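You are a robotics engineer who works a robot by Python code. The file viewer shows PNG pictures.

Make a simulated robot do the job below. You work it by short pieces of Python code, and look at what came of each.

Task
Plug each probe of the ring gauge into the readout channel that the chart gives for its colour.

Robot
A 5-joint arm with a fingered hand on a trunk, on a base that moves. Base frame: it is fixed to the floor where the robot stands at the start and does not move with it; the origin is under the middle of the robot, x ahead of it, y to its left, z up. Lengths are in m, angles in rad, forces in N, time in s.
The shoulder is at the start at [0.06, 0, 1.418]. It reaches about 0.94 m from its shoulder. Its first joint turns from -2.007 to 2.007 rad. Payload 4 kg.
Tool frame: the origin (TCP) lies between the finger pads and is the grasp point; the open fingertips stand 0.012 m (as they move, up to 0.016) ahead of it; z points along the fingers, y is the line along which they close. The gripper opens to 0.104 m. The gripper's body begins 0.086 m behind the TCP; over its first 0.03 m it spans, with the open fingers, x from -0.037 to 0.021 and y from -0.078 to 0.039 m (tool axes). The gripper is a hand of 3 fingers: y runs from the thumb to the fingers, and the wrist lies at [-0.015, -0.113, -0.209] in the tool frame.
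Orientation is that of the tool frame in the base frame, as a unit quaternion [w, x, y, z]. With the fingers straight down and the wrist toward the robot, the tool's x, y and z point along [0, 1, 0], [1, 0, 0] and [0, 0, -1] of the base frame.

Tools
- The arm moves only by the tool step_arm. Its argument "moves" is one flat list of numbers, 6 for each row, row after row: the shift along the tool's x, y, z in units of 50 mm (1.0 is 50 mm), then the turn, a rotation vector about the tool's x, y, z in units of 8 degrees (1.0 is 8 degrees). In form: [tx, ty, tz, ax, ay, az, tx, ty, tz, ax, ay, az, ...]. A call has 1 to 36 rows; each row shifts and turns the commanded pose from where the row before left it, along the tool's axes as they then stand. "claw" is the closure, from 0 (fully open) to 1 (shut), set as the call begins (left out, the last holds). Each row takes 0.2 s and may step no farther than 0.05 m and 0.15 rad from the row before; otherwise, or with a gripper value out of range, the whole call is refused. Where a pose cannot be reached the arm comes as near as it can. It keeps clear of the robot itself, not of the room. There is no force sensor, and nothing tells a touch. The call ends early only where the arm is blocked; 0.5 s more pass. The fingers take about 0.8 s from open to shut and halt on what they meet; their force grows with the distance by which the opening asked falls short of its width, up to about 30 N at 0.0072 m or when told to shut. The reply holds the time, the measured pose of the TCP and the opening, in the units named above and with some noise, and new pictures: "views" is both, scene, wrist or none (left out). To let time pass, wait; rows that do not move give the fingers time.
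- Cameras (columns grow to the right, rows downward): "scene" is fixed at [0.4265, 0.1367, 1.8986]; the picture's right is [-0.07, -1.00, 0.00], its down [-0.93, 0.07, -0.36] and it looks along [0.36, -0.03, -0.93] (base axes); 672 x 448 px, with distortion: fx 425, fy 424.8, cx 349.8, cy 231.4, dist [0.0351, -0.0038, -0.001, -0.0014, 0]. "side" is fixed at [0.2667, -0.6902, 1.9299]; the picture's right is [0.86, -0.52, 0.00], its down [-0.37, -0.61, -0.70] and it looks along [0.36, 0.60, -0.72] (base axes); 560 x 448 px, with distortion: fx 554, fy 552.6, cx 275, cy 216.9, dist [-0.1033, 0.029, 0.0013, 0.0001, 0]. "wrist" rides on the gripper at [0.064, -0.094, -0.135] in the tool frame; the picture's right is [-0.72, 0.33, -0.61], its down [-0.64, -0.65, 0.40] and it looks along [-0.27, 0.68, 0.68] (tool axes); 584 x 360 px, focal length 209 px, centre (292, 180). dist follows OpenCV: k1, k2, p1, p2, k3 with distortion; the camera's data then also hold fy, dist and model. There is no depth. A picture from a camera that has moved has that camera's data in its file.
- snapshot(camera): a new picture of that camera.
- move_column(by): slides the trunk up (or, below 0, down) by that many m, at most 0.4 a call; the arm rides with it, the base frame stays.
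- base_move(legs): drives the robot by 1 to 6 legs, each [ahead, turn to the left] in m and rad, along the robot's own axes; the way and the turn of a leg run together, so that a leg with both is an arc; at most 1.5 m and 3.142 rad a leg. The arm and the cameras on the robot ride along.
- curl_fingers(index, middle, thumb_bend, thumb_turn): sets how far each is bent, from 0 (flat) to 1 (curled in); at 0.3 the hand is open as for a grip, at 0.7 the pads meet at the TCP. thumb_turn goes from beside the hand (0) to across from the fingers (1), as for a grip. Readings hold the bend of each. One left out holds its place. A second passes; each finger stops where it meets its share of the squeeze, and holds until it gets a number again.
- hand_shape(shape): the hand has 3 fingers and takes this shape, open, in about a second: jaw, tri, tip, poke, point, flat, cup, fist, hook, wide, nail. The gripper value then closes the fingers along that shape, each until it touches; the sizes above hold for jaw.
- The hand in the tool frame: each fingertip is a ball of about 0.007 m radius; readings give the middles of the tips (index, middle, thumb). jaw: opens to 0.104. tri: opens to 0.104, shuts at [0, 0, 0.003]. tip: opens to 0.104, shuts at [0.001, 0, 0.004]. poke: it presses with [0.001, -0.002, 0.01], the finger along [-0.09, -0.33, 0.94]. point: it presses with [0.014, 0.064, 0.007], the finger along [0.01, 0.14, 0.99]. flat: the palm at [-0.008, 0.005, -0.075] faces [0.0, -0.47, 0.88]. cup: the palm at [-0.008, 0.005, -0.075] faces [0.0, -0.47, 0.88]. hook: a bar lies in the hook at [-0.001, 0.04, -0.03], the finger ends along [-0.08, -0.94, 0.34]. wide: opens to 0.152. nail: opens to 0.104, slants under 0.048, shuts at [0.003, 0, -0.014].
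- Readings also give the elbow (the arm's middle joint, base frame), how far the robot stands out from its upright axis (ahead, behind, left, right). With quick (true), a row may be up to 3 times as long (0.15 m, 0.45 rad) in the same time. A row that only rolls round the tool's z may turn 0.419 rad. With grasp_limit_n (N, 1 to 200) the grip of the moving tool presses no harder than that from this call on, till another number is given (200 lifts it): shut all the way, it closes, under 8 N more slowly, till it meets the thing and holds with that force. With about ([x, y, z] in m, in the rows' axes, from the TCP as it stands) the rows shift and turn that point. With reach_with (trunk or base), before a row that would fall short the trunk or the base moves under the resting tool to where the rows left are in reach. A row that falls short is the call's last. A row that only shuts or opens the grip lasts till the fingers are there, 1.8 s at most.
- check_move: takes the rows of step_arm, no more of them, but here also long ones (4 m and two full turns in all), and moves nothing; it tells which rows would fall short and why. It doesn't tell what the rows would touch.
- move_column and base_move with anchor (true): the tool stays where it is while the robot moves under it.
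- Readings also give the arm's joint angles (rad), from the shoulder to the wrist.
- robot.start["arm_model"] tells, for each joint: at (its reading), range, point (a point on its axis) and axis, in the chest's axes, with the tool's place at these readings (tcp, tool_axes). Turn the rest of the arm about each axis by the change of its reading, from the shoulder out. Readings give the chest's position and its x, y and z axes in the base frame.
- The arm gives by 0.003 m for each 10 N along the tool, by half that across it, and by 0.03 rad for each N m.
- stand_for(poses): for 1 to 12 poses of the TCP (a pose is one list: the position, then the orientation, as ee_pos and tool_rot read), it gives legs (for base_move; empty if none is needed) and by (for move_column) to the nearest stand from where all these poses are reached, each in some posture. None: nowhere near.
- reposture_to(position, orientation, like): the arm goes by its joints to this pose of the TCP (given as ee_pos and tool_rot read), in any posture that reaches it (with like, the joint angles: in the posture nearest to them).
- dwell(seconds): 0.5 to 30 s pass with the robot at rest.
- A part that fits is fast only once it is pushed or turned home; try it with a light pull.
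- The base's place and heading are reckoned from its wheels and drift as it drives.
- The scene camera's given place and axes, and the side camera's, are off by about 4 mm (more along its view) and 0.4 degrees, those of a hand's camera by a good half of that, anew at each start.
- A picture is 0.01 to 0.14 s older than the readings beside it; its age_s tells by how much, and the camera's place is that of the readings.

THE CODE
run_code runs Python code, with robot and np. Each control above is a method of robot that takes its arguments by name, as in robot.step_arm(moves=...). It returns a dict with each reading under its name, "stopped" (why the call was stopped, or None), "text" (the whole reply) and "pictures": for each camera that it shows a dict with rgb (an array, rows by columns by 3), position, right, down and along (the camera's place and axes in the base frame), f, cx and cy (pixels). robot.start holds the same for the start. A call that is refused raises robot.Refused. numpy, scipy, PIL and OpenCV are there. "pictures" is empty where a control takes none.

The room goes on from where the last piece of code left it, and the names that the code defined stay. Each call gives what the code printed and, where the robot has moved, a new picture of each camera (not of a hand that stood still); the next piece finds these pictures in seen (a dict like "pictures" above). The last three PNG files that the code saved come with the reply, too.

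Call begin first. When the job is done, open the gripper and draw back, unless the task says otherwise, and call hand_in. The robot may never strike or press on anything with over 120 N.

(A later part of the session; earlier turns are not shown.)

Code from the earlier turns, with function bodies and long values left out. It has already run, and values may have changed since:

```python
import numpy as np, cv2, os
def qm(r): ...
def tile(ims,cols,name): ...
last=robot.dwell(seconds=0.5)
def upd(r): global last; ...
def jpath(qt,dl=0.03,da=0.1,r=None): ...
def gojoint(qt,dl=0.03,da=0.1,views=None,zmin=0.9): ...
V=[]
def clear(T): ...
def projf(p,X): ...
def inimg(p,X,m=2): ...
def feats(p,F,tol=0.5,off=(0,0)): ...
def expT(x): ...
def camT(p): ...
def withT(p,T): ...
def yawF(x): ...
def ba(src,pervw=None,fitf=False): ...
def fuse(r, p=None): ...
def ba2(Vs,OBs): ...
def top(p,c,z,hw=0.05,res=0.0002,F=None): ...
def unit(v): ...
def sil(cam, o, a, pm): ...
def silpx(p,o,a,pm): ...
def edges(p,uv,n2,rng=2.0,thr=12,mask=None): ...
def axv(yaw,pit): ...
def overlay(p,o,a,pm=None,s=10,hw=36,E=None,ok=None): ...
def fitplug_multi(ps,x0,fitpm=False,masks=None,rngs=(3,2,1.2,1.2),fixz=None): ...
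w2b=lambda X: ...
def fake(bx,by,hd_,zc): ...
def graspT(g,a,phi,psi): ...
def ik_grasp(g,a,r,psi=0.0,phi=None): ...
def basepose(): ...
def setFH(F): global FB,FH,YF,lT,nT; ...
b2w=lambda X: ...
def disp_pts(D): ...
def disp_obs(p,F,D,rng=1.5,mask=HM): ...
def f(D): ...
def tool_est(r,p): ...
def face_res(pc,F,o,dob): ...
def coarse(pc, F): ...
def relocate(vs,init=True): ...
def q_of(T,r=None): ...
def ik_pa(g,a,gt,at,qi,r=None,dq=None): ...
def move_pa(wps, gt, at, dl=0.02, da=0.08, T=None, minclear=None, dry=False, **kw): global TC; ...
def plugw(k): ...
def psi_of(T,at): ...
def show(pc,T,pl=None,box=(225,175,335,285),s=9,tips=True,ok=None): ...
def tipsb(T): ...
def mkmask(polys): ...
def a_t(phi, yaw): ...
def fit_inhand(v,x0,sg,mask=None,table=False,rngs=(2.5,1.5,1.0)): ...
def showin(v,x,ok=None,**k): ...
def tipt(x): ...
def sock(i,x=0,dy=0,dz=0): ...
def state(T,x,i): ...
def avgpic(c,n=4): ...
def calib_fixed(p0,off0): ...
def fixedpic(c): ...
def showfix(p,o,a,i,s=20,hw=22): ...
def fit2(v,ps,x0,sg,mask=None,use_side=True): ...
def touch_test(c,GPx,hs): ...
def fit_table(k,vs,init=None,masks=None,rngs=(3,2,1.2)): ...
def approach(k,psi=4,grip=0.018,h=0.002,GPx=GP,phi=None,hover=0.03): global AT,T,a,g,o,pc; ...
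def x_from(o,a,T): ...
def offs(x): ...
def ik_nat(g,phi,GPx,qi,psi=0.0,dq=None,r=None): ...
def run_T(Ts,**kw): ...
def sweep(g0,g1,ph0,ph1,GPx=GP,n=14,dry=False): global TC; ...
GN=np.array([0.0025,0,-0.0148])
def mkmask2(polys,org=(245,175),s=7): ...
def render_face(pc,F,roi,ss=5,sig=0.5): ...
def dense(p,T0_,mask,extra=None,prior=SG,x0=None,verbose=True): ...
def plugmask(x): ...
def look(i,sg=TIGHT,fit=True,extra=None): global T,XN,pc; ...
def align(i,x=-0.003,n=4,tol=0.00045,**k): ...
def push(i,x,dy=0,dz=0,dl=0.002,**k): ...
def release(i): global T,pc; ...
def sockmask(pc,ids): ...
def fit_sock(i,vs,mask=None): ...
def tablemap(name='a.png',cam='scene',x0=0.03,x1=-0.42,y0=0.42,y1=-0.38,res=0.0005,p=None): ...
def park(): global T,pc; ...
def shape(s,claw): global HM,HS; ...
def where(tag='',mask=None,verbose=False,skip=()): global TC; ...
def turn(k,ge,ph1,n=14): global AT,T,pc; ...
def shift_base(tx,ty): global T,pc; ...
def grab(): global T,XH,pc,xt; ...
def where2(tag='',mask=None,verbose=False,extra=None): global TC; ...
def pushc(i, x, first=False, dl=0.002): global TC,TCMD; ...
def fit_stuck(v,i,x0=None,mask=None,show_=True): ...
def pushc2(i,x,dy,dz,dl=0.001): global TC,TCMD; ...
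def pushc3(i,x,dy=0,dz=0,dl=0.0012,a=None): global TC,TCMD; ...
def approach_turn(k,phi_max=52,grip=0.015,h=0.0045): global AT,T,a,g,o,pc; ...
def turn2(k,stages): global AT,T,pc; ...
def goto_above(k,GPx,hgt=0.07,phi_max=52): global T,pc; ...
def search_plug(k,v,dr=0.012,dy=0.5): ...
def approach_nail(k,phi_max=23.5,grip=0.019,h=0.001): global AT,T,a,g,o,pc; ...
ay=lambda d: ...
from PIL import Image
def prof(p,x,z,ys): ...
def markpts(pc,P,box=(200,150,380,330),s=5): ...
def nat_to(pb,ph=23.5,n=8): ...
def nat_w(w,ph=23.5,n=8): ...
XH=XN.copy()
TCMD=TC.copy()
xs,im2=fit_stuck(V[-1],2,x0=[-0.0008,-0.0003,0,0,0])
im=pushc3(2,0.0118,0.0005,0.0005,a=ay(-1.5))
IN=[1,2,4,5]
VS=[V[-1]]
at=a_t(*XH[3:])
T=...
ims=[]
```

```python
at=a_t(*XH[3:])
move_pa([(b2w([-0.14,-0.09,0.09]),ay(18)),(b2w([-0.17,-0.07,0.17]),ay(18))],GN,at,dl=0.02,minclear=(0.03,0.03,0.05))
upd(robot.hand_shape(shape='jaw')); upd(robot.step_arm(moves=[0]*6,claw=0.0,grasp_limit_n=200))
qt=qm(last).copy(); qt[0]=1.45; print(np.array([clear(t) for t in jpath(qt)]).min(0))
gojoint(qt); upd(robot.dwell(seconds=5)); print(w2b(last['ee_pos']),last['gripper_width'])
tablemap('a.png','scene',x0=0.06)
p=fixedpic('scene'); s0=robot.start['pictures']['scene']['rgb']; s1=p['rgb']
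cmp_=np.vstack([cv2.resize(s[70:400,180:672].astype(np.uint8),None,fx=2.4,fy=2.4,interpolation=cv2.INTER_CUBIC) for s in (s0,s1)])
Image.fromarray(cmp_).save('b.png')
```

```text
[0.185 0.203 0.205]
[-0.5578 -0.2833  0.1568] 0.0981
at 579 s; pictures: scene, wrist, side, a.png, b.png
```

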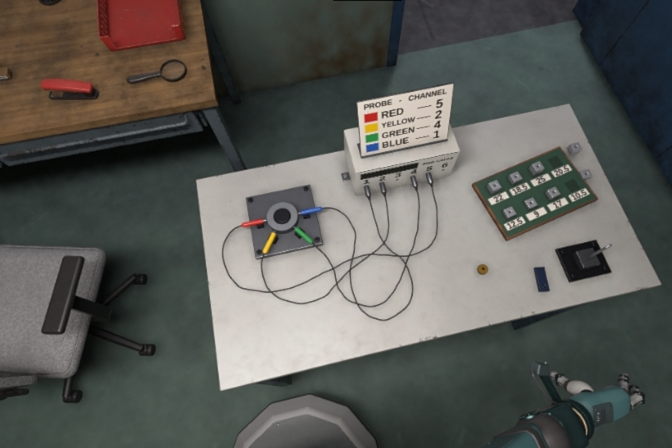

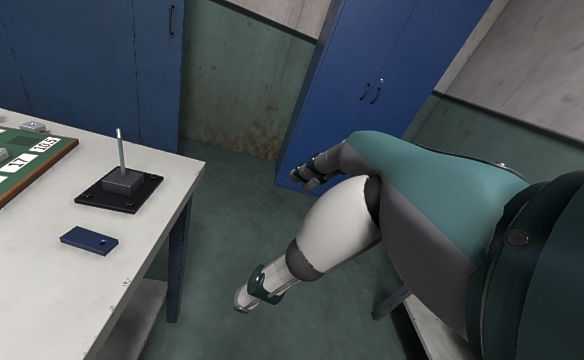

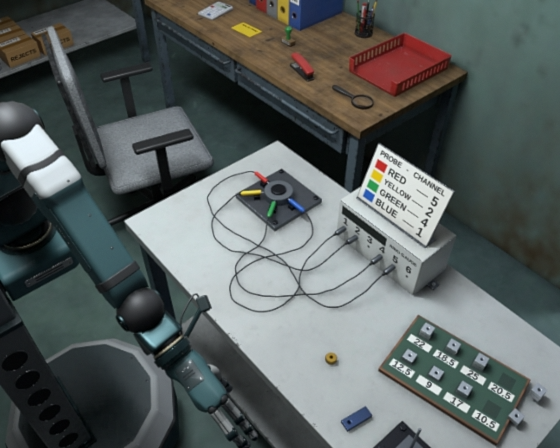

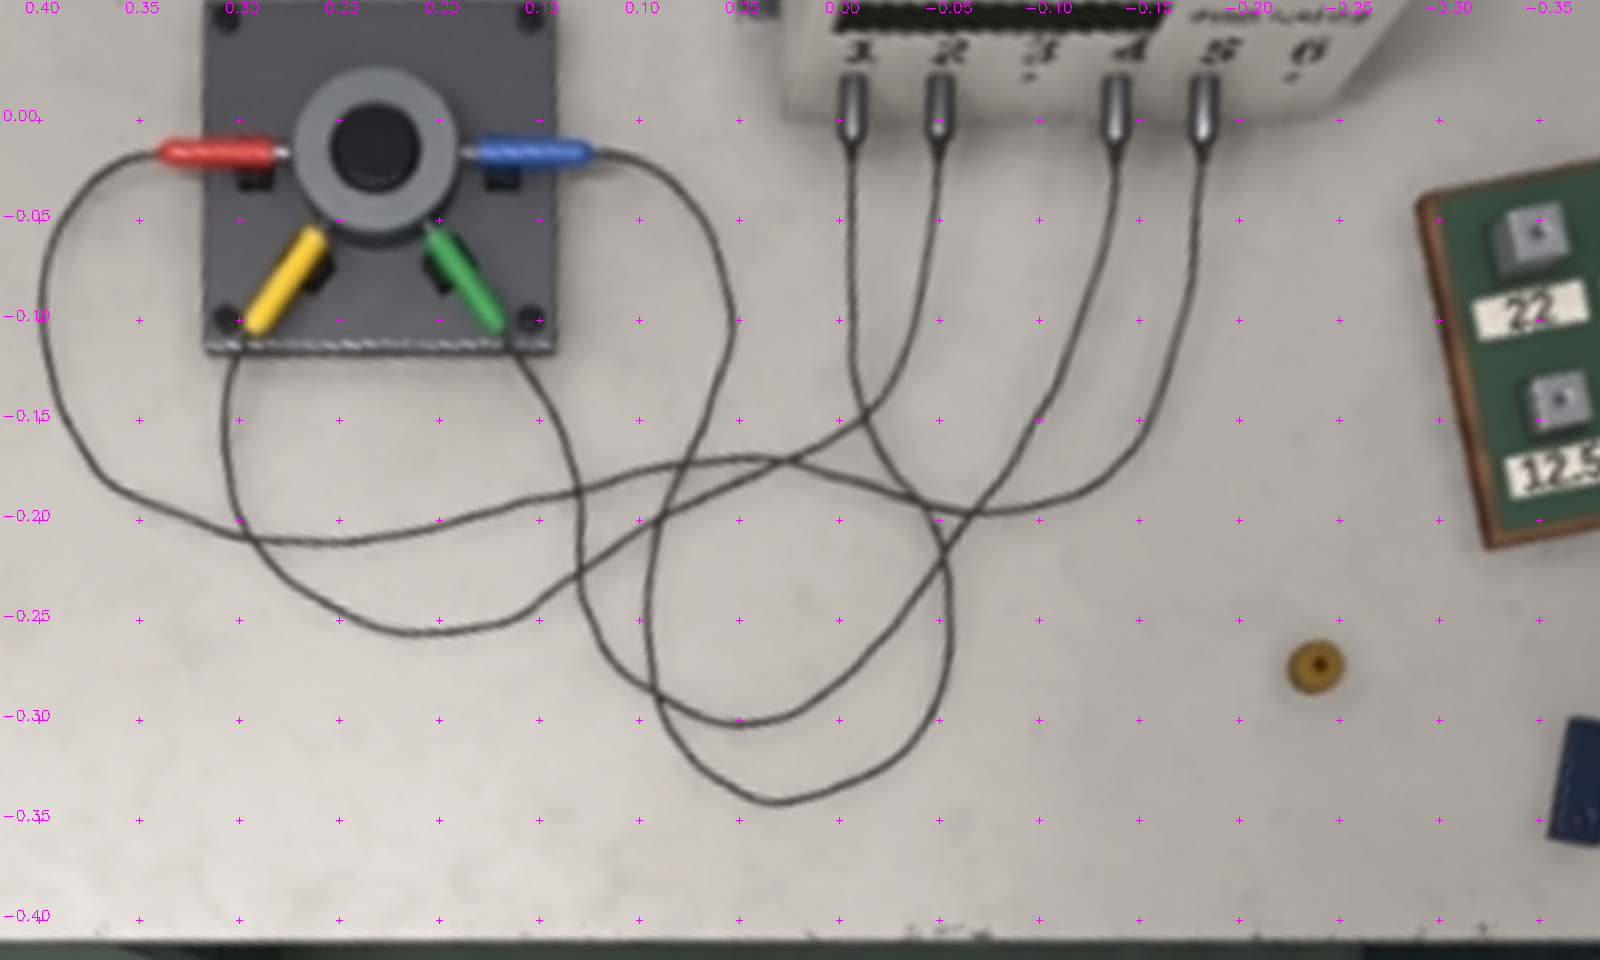

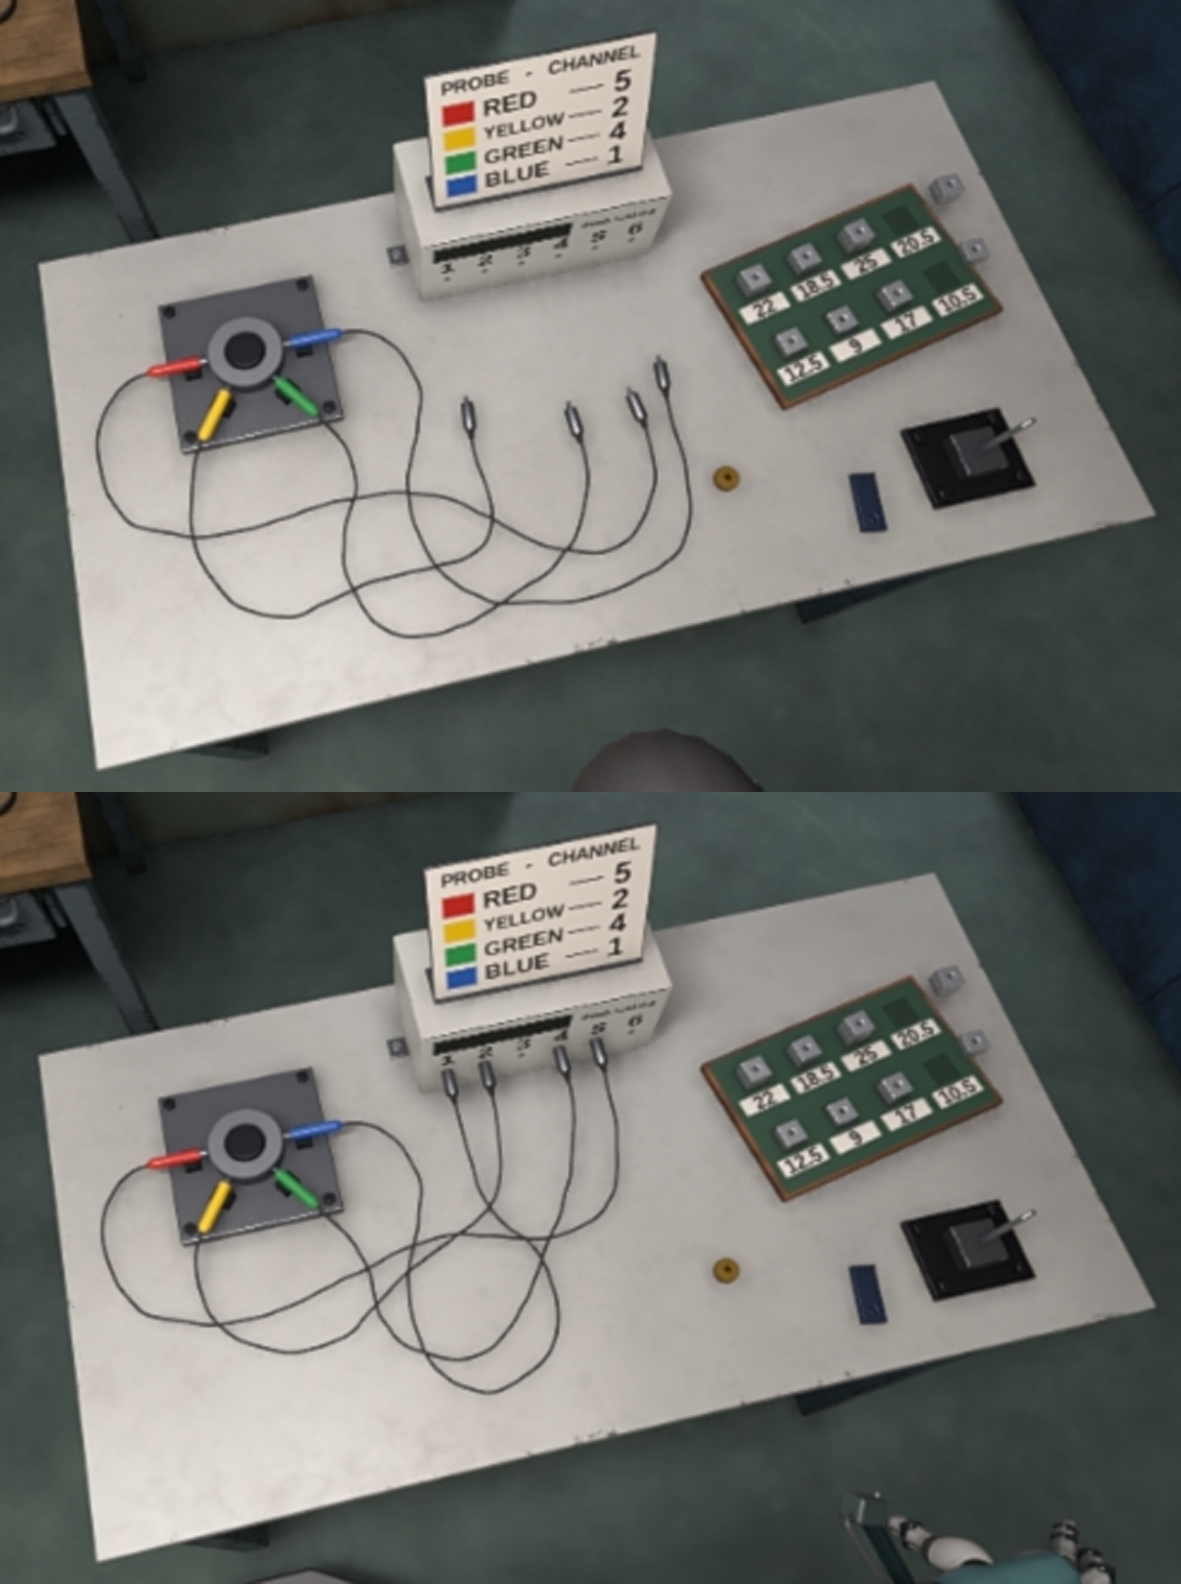

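Request:
hand_in()

```text
Handed in.
```

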